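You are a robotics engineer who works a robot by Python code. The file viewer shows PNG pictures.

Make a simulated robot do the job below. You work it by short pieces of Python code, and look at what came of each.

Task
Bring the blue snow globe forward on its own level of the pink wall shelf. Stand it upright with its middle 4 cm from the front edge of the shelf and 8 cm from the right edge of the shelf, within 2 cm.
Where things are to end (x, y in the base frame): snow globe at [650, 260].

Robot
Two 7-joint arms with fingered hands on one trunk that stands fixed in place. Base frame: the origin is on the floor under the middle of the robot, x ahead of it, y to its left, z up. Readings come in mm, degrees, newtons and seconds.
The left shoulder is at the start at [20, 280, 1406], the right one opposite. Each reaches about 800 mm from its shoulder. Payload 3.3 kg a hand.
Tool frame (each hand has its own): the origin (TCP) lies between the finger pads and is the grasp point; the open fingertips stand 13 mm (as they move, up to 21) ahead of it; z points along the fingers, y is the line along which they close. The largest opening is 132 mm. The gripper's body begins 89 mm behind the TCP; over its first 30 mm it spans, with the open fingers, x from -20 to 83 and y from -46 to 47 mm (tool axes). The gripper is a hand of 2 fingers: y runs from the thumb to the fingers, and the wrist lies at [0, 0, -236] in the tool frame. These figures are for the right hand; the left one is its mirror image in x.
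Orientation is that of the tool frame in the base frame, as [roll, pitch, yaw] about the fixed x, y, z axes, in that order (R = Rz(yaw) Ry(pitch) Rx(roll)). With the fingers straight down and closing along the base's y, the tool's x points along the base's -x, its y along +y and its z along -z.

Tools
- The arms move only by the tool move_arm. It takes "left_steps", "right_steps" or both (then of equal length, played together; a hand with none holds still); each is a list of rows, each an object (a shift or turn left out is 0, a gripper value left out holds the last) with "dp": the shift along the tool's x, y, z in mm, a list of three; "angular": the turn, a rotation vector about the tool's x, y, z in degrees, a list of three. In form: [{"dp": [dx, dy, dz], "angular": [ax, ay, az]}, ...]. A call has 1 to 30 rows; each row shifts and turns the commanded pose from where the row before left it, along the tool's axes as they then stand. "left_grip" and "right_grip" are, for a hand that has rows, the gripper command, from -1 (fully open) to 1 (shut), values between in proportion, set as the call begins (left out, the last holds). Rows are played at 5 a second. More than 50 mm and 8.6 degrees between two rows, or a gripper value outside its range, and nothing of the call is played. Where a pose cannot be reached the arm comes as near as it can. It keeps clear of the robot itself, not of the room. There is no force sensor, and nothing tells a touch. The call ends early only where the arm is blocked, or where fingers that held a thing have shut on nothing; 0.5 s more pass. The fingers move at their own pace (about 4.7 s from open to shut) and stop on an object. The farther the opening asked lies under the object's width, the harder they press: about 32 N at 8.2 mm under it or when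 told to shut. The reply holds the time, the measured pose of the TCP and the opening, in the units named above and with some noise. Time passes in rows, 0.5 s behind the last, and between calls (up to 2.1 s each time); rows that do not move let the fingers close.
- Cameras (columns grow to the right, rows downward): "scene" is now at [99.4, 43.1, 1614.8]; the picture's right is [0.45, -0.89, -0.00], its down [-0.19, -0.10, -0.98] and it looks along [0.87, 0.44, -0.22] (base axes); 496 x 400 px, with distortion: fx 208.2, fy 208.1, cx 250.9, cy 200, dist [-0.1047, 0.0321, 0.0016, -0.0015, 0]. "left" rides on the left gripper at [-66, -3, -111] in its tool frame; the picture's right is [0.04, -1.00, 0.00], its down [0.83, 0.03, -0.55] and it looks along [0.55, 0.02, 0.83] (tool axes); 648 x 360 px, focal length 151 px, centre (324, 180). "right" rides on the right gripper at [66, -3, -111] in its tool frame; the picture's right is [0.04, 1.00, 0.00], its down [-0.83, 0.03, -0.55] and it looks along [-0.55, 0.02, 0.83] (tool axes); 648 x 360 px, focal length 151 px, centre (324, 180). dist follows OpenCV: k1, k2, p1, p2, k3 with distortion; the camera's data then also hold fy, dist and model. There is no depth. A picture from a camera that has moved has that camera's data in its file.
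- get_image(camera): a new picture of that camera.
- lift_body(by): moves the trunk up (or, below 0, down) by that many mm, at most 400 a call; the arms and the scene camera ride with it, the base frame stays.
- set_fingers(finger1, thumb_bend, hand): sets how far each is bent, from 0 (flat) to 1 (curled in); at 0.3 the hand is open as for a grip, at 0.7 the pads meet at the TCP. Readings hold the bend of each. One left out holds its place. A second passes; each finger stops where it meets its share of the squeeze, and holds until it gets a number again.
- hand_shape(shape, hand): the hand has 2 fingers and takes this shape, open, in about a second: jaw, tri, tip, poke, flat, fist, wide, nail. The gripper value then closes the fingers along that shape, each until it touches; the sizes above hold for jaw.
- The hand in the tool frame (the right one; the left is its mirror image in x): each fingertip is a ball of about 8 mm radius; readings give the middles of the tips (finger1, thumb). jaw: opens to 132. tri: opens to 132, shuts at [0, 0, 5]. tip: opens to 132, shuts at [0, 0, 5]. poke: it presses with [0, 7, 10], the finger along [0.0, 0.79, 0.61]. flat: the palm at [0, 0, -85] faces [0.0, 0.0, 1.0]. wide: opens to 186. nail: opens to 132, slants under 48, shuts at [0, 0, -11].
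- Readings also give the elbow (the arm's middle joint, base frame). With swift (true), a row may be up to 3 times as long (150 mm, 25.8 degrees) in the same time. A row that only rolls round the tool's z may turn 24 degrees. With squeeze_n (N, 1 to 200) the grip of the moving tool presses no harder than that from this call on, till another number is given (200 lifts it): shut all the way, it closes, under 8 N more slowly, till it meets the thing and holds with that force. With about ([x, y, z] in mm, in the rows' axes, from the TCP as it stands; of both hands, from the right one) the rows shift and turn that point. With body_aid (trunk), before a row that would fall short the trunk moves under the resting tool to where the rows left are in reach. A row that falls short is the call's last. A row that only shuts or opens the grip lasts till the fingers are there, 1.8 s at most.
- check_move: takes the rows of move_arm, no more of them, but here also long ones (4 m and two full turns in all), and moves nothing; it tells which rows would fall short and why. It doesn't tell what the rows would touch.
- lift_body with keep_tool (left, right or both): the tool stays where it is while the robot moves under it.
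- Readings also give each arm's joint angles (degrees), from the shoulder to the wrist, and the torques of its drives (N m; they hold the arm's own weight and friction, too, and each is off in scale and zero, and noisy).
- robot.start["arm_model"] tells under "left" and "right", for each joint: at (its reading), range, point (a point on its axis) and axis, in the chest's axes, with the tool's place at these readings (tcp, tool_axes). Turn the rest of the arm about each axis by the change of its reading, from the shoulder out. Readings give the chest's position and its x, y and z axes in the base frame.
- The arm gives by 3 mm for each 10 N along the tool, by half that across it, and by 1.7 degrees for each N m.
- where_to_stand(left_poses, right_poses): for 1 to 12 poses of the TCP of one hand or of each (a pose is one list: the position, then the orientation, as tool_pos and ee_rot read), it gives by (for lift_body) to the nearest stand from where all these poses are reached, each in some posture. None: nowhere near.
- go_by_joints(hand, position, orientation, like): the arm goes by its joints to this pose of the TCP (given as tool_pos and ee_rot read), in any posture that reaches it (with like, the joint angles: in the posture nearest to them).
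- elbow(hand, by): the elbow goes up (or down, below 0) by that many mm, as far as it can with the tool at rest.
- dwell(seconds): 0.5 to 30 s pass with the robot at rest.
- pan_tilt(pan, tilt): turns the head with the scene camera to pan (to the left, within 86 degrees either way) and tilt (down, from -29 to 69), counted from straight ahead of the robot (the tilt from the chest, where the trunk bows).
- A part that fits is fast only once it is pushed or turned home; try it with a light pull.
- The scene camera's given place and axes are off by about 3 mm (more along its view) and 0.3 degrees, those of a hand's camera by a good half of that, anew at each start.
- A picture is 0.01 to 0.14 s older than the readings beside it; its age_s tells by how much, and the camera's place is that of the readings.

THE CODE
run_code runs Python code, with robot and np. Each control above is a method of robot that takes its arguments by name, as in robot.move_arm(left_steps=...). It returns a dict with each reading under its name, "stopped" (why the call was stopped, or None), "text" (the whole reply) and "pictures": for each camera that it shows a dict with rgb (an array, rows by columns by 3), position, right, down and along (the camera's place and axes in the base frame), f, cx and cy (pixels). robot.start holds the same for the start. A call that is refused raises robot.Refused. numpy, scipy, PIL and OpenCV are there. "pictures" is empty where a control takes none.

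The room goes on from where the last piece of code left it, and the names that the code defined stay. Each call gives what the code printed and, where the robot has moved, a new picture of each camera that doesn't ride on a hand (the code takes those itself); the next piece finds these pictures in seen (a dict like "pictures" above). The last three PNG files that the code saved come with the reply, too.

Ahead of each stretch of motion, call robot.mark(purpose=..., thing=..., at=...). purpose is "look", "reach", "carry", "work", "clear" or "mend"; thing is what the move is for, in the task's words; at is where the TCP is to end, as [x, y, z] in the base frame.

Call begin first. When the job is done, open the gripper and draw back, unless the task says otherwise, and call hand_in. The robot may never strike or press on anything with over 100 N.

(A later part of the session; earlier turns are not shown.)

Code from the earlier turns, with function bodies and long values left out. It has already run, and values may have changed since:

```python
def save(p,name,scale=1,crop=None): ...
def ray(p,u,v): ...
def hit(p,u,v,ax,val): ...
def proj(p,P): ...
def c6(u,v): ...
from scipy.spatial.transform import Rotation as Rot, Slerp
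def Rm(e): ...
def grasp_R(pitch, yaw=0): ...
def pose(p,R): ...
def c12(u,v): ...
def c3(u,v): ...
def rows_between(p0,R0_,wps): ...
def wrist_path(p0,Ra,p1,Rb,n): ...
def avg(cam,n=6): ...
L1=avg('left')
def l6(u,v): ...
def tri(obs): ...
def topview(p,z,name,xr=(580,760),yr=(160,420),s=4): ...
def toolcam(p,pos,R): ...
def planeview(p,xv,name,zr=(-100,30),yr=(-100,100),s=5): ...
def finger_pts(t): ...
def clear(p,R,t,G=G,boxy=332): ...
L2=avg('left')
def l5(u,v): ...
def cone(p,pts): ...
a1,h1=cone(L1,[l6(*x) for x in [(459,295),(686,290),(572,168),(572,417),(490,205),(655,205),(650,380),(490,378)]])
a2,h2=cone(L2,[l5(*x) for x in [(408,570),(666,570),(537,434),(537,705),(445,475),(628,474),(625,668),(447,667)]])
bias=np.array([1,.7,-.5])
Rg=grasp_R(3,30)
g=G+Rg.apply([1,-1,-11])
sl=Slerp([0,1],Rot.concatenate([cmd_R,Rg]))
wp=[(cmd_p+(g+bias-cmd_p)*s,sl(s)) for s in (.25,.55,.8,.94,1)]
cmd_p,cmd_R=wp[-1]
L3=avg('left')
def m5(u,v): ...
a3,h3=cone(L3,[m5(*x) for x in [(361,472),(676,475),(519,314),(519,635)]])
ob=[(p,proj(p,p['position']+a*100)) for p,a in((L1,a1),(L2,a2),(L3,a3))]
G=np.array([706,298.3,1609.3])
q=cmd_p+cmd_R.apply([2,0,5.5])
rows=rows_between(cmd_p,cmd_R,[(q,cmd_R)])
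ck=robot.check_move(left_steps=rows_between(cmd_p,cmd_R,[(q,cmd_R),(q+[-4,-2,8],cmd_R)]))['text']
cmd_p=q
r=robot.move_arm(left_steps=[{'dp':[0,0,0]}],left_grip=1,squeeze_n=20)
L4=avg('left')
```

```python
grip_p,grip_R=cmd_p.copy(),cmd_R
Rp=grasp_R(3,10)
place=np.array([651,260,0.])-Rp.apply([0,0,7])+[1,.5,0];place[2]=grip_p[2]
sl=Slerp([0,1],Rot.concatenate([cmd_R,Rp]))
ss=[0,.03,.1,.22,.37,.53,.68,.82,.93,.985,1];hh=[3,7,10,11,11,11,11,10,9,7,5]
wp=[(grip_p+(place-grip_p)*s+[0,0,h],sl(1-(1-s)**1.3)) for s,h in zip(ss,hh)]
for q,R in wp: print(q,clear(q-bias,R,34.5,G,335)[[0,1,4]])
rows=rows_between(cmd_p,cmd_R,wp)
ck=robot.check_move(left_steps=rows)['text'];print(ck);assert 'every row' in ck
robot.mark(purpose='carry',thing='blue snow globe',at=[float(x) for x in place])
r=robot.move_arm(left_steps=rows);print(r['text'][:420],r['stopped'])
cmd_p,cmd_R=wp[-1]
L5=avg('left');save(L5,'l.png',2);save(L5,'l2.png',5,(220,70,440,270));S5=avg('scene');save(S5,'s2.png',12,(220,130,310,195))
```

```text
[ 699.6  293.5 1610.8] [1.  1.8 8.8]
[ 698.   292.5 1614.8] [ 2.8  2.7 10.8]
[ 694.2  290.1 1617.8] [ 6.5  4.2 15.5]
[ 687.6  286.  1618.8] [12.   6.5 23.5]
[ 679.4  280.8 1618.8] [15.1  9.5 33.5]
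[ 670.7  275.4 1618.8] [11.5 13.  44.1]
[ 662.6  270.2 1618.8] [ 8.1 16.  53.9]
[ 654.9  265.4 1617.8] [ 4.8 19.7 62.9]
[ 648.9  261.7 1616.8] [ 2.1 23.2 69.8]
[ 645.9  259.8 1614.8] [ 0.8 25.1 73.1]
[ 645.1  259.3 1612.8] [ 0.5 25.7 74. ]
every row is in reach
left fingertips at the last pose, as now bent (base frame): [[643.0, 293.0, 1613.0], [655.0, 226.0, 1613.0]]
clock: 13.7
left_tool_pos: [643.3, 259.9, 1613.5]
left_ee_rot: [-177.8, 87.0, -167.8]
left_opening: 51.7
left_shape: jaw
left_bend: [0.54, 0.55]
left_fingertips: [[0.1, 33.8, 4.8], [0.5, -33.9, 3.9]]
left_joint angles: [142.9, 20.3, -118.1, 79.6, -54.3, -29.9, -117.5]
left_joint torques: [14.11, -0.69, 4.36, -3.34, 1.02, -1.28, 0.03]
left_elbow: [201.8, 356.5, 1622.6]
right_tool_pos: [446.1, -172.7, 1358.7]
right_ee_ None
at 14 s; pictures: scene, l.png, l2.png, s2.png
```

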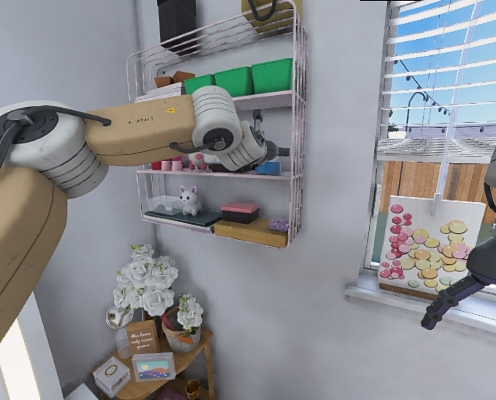

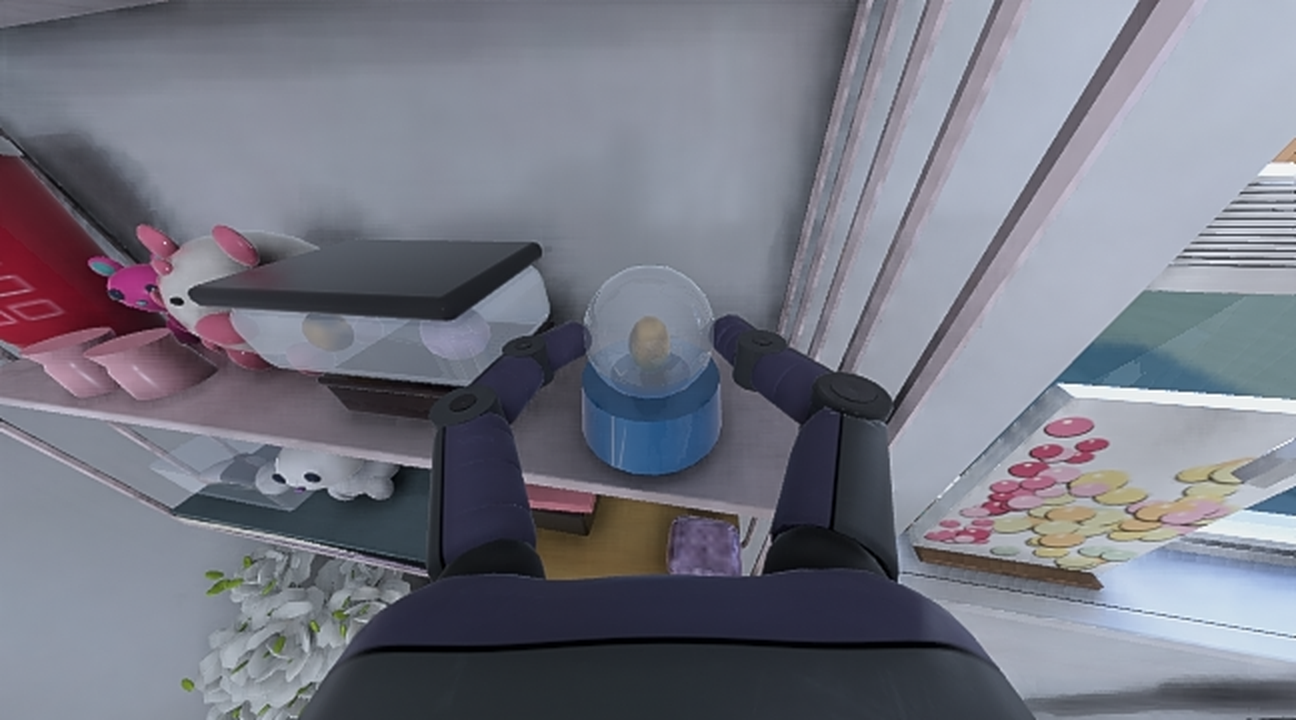

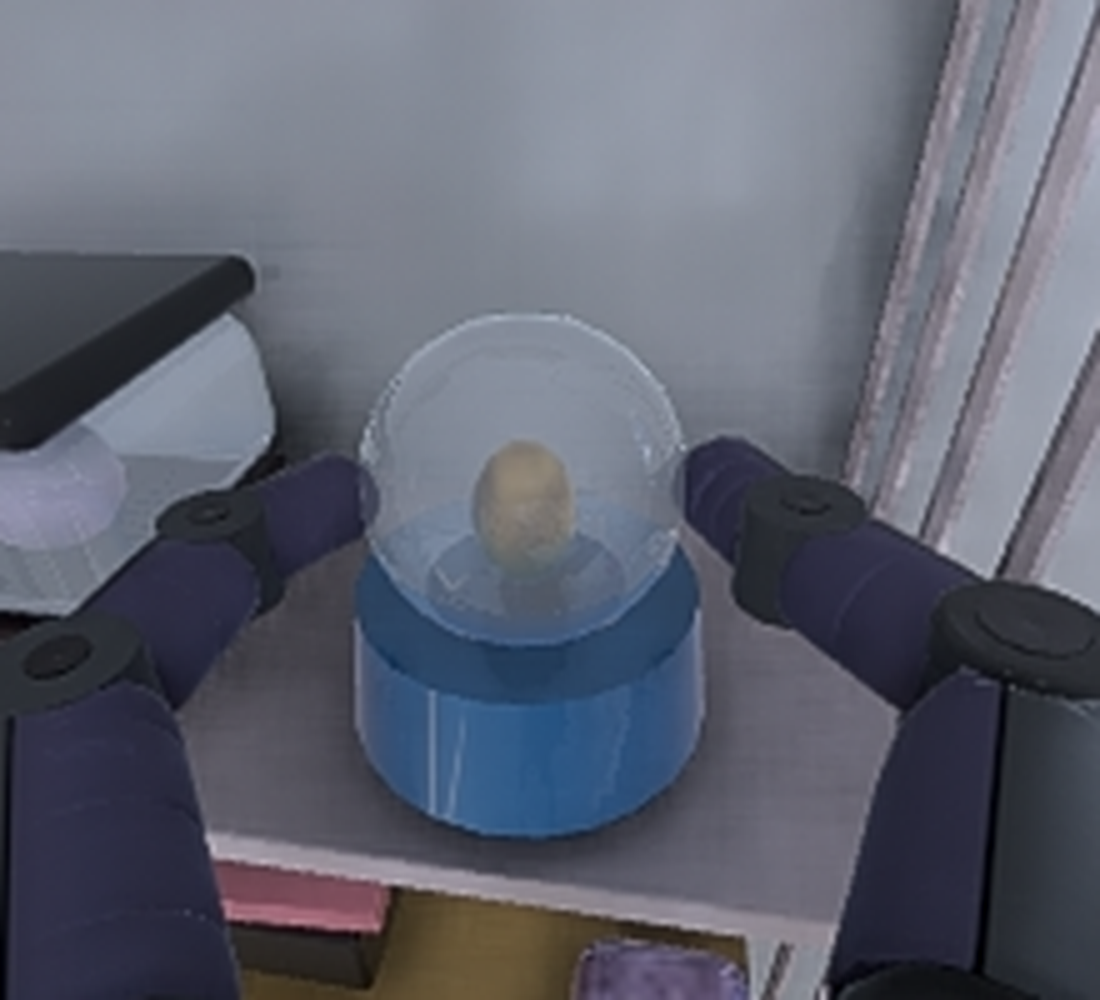

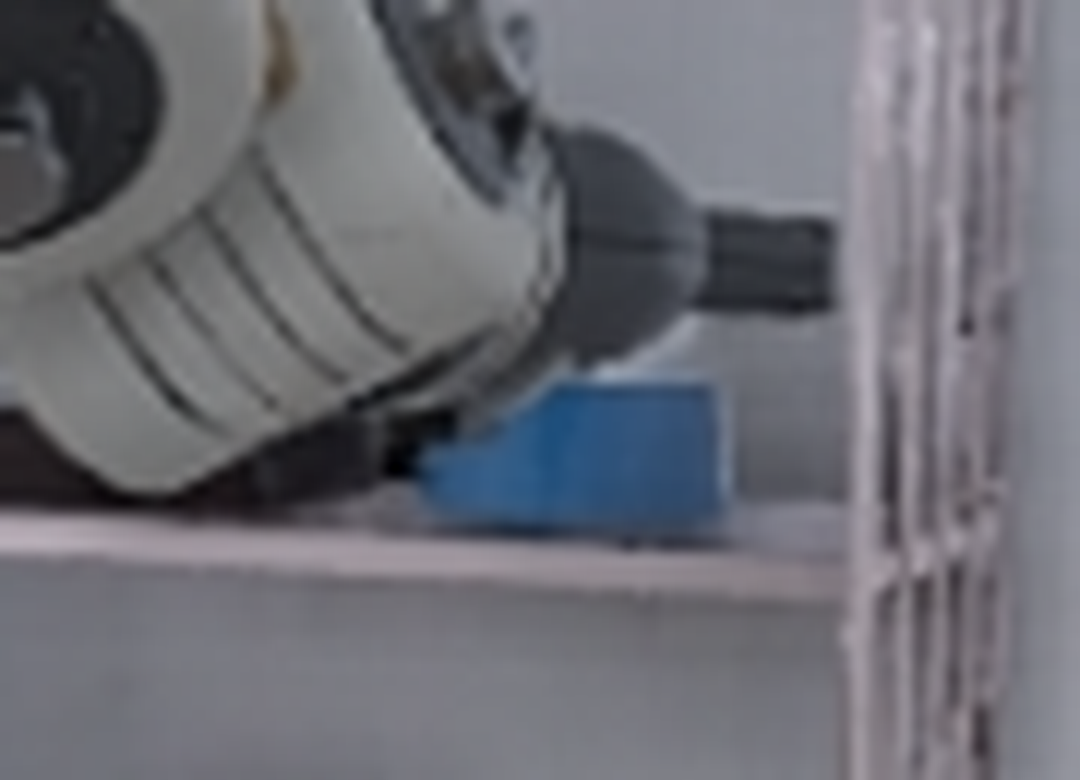

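```python
Rq=grasp_R(3,5);q=cmd_p+[1.2,.3,-5]
sl=Slerp([0,1],Rot.concatenate([cmd_R,Rq]))
wp=[(cmd_p+[.6,.15,-1],sl(.55)),(cmd_p+[1.2,.3,-2.2],Rq),(cmd_p+[1.2,.3,-3.8],Rq),(q,Rq)]
robot.mark(purpose='carry',thing='blue snow globe',at=[float(x) for x in q])
r=robot.move_arm(left_steps=rows_between(cmd_p,cmd_R,wp));print(r['text'][:420],r['stopped'])
cmd_p,cmd_R=wp[-1]
L6=avg('left');save(L6,'l2.png',5,(220,70,440,270));S6=avg('scene');save(S6,'s2.png',12,(220,130,310,195));topview(L6,1558,'t1.png')
```

```text
clock: 14.8
left_tool_pos: [645.9, 259.2, 1608.4]
left_ee_rot: [-177.0, 87.0, -171.8]
left_opening: 51.6
left_shape: jaw
left_bend: [0.54, 0.55]
left_fingertips: [[0.1, 33.8, 4.8], [0.5, -33.9, 3.9]]
left_joint angles: [143.0, 25.2, -118.6, 83.2, -47.6, -28.6, -122.4]
left_joint torques: [13.47, -0.62, 4.41, -2.85, 1.12, -0.99, -0.01]
left_elbow: [197.6, 381.8, 1617.7]
right_tool_pos: [446.1, -172.8, 1358.7]
right_ee None
at 15 s; pictures: scene, l2.png, s2.png, t1.png
```

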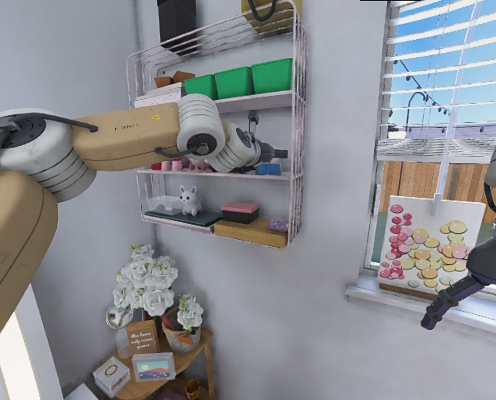

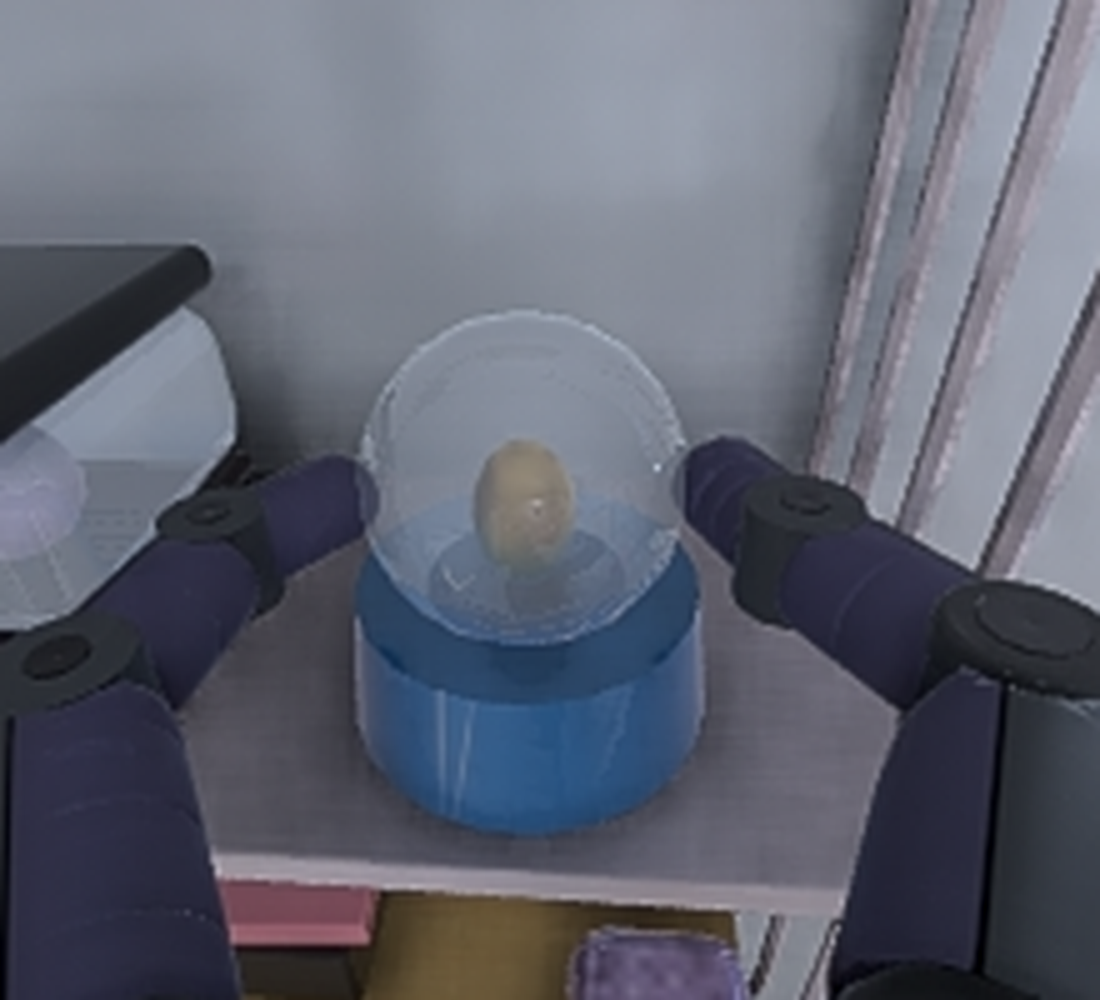

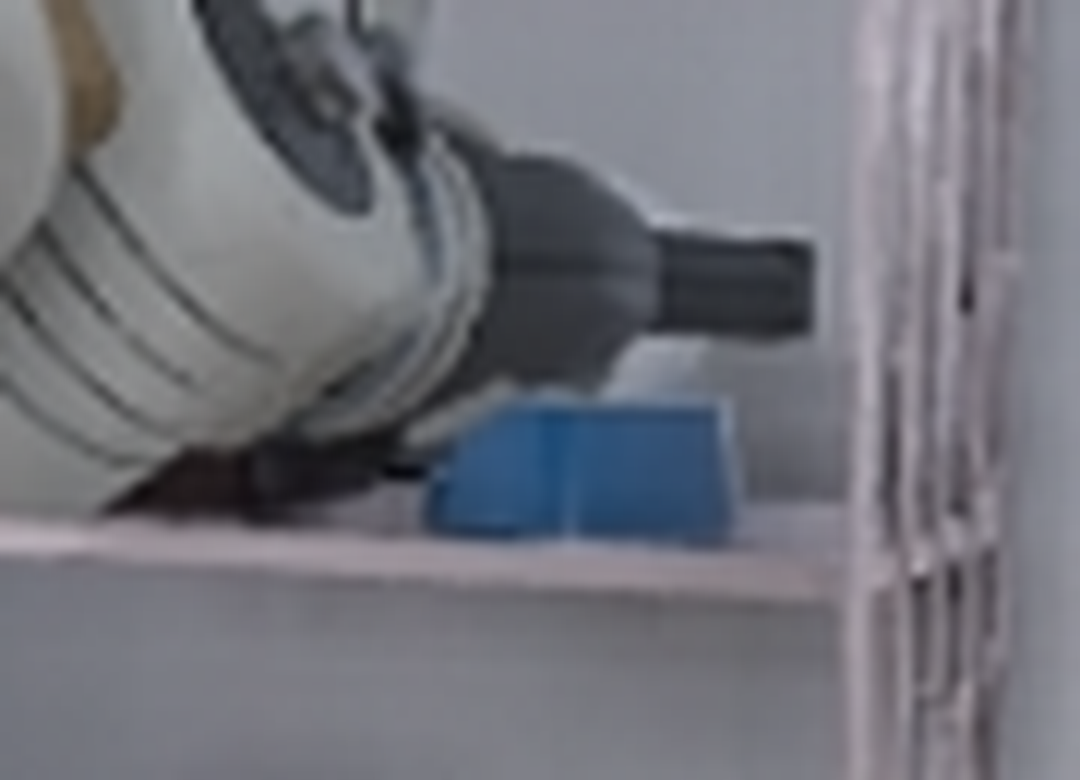

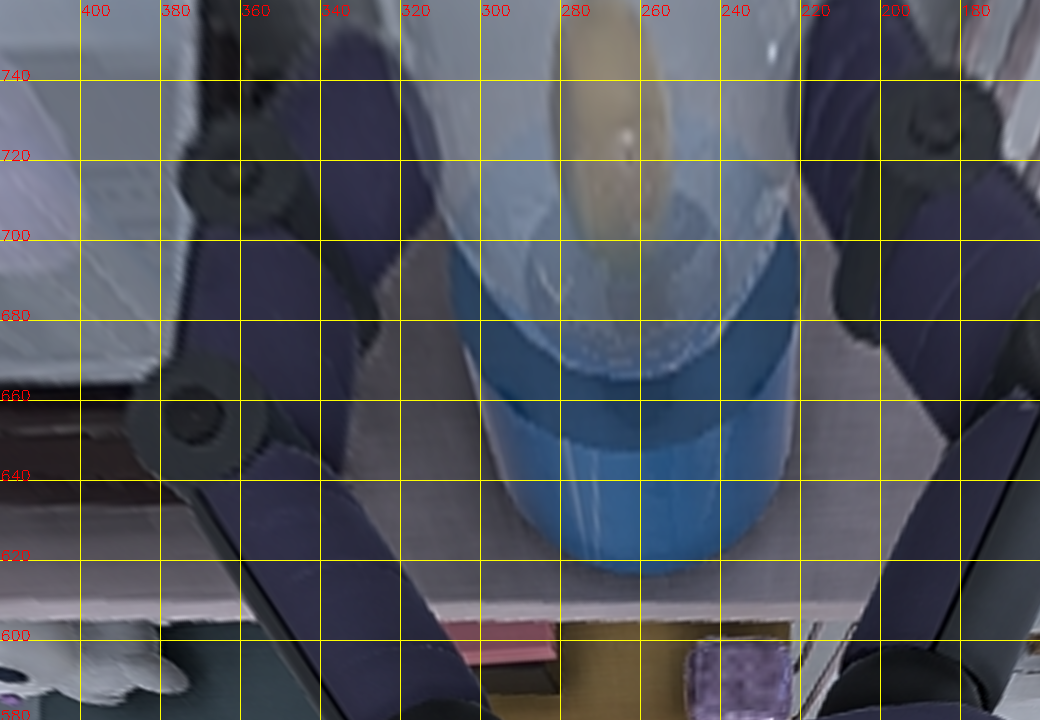

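```python
end=cmd_p+[-115,3,10]
robot.mark(purpose='clear',thing='blue snow globe',at=[float(x) for x in end])
r=robot.move_arm(left_steps=[{'dp':[0,0,0]}],left_grip=-0.12);print(r['left_opening'],r['stopped'])
assert r['left_opening']>65
wp=[(cmd_p+(end-cmd_p)*s,cmd_R) for s in (.05,.15,.32,.52,.72,.9,1)]
r=robot.move_arm(left_steps=rows_between(cmd_p,cmd_R,wp));print(r['text'][:420],r['stopped'])
cmd_p=end
L7=avg('left');save(L7,'l.png',2);S7=avg('scene');save(S7,'s2.png',6,(180,100,340,260));topview(L7,1558,'t1.png')
```

```text
74.9 None
clock: 17.7
left_tool_pos: [529.2, 261.2, 1618.0]
left_ee_rot: [-177.4, 86.9, -172.4]
left_opening: 74.7
left_shape: jaw
left_bend: [0.47, 0.48]
left_fingertips: [[0.0, 46.1, 4.9], [0.0, -45.9, 4.4]]
left_joint angles: [155.0, 33.3, -110.2, 109.1, -70.0, -29.1, -104.1]
left_joint torques: [9.68, -2.4, 3.65, -3.21, 0.34, -0.76, 0.06]
left_elbow: [138.2, 414.5, 1636.2]
right_tool_pos: [446.1, -172.3, 1358.3]
right_ee_r None
at 18 s; pictures: scene, l.png, s2.png, t1.png
```

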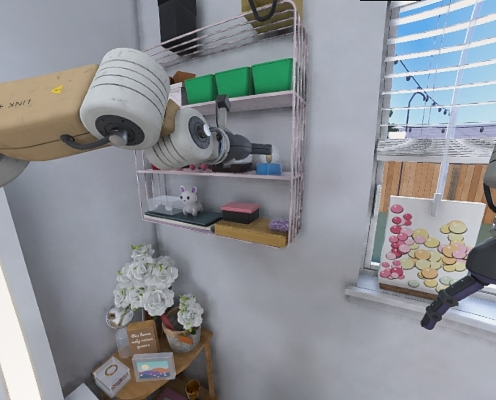

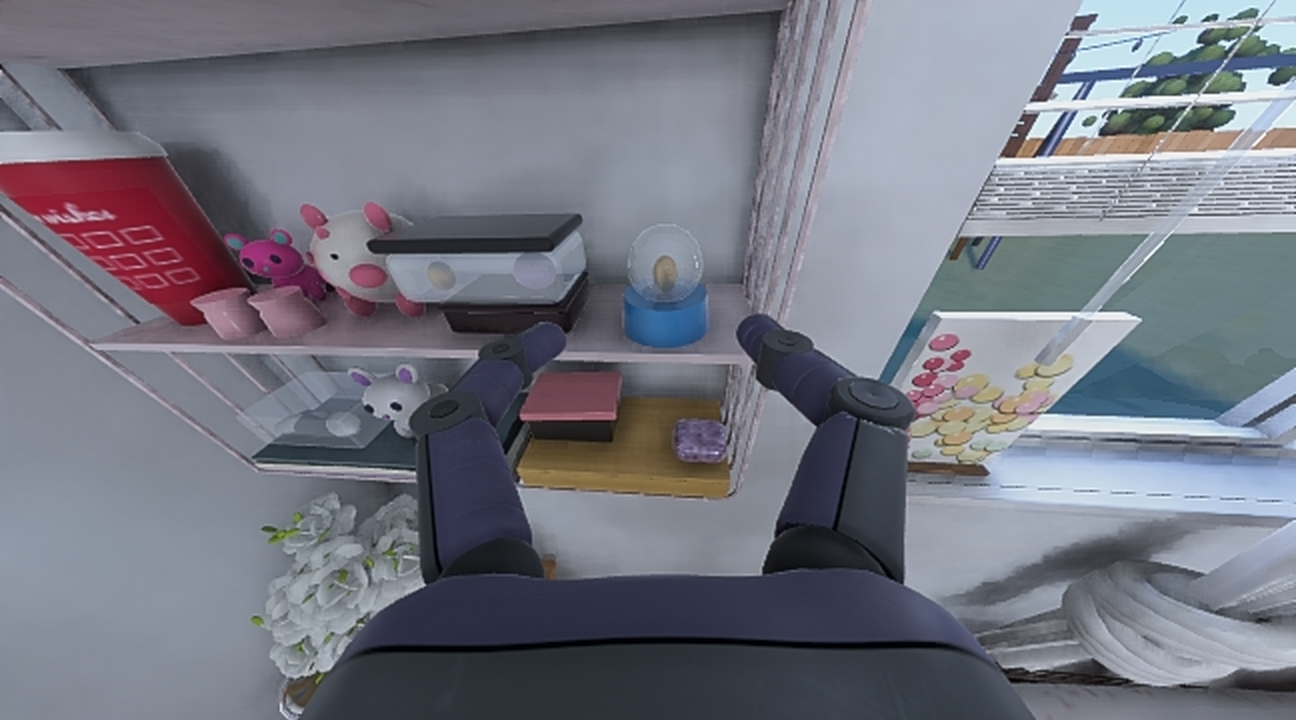

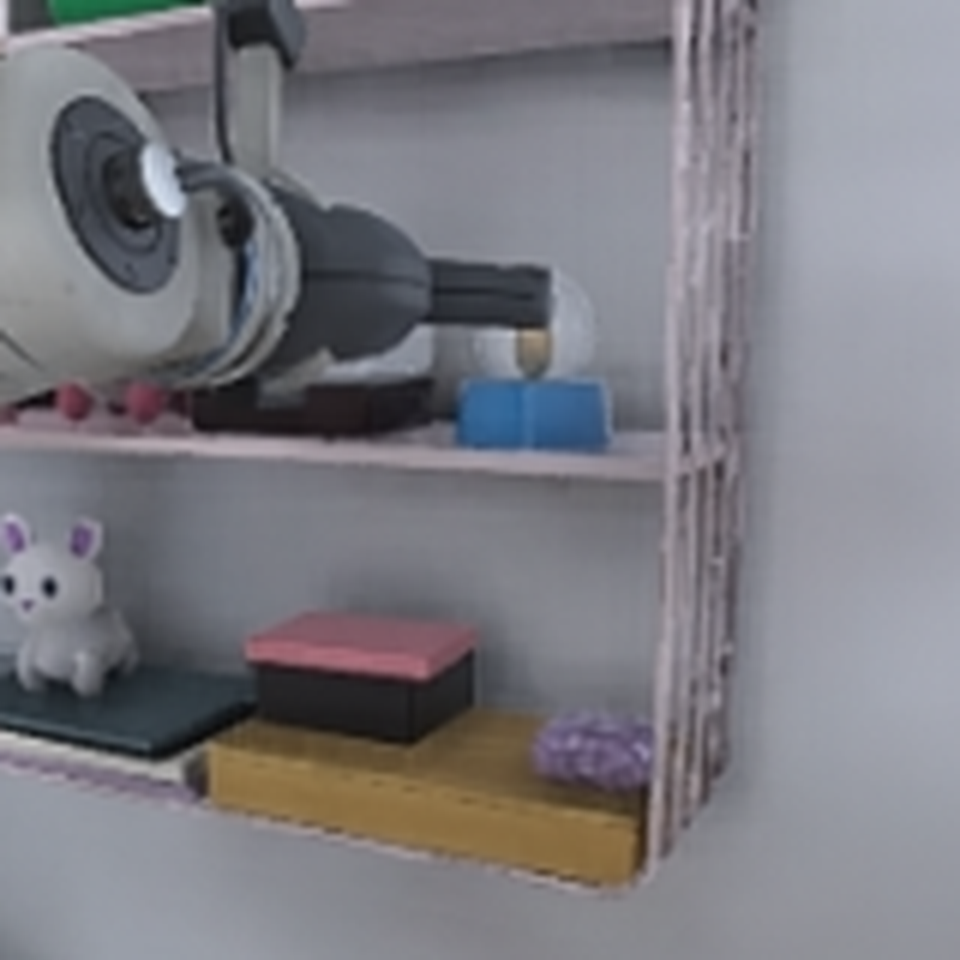

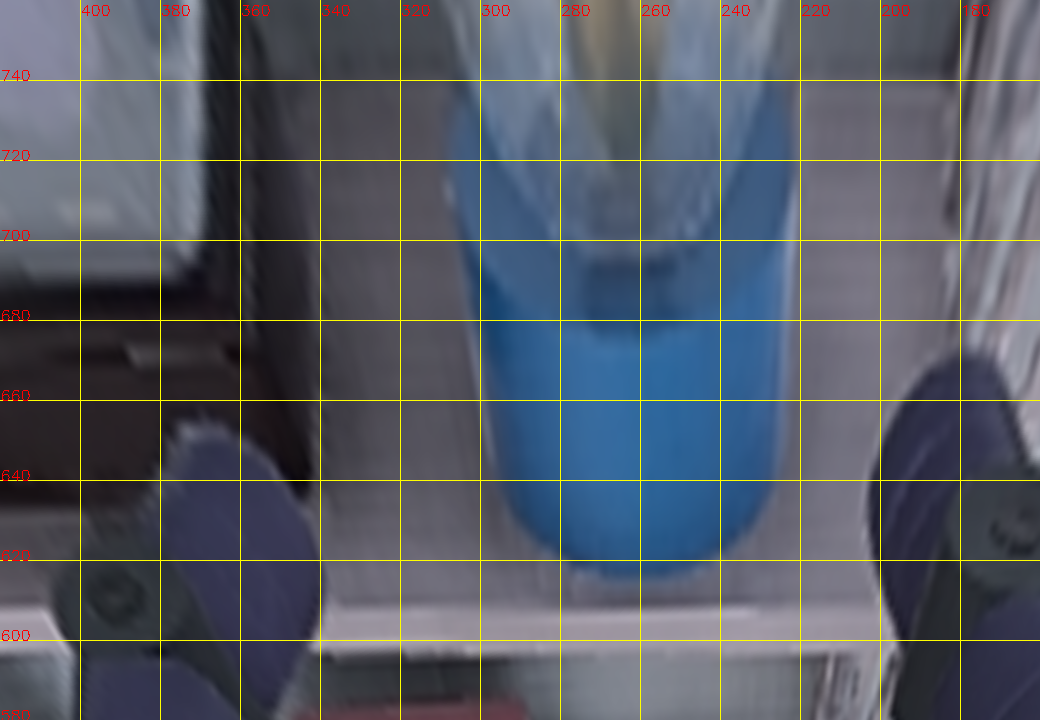

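Request:
hand_in()

```text
Handed in.
```

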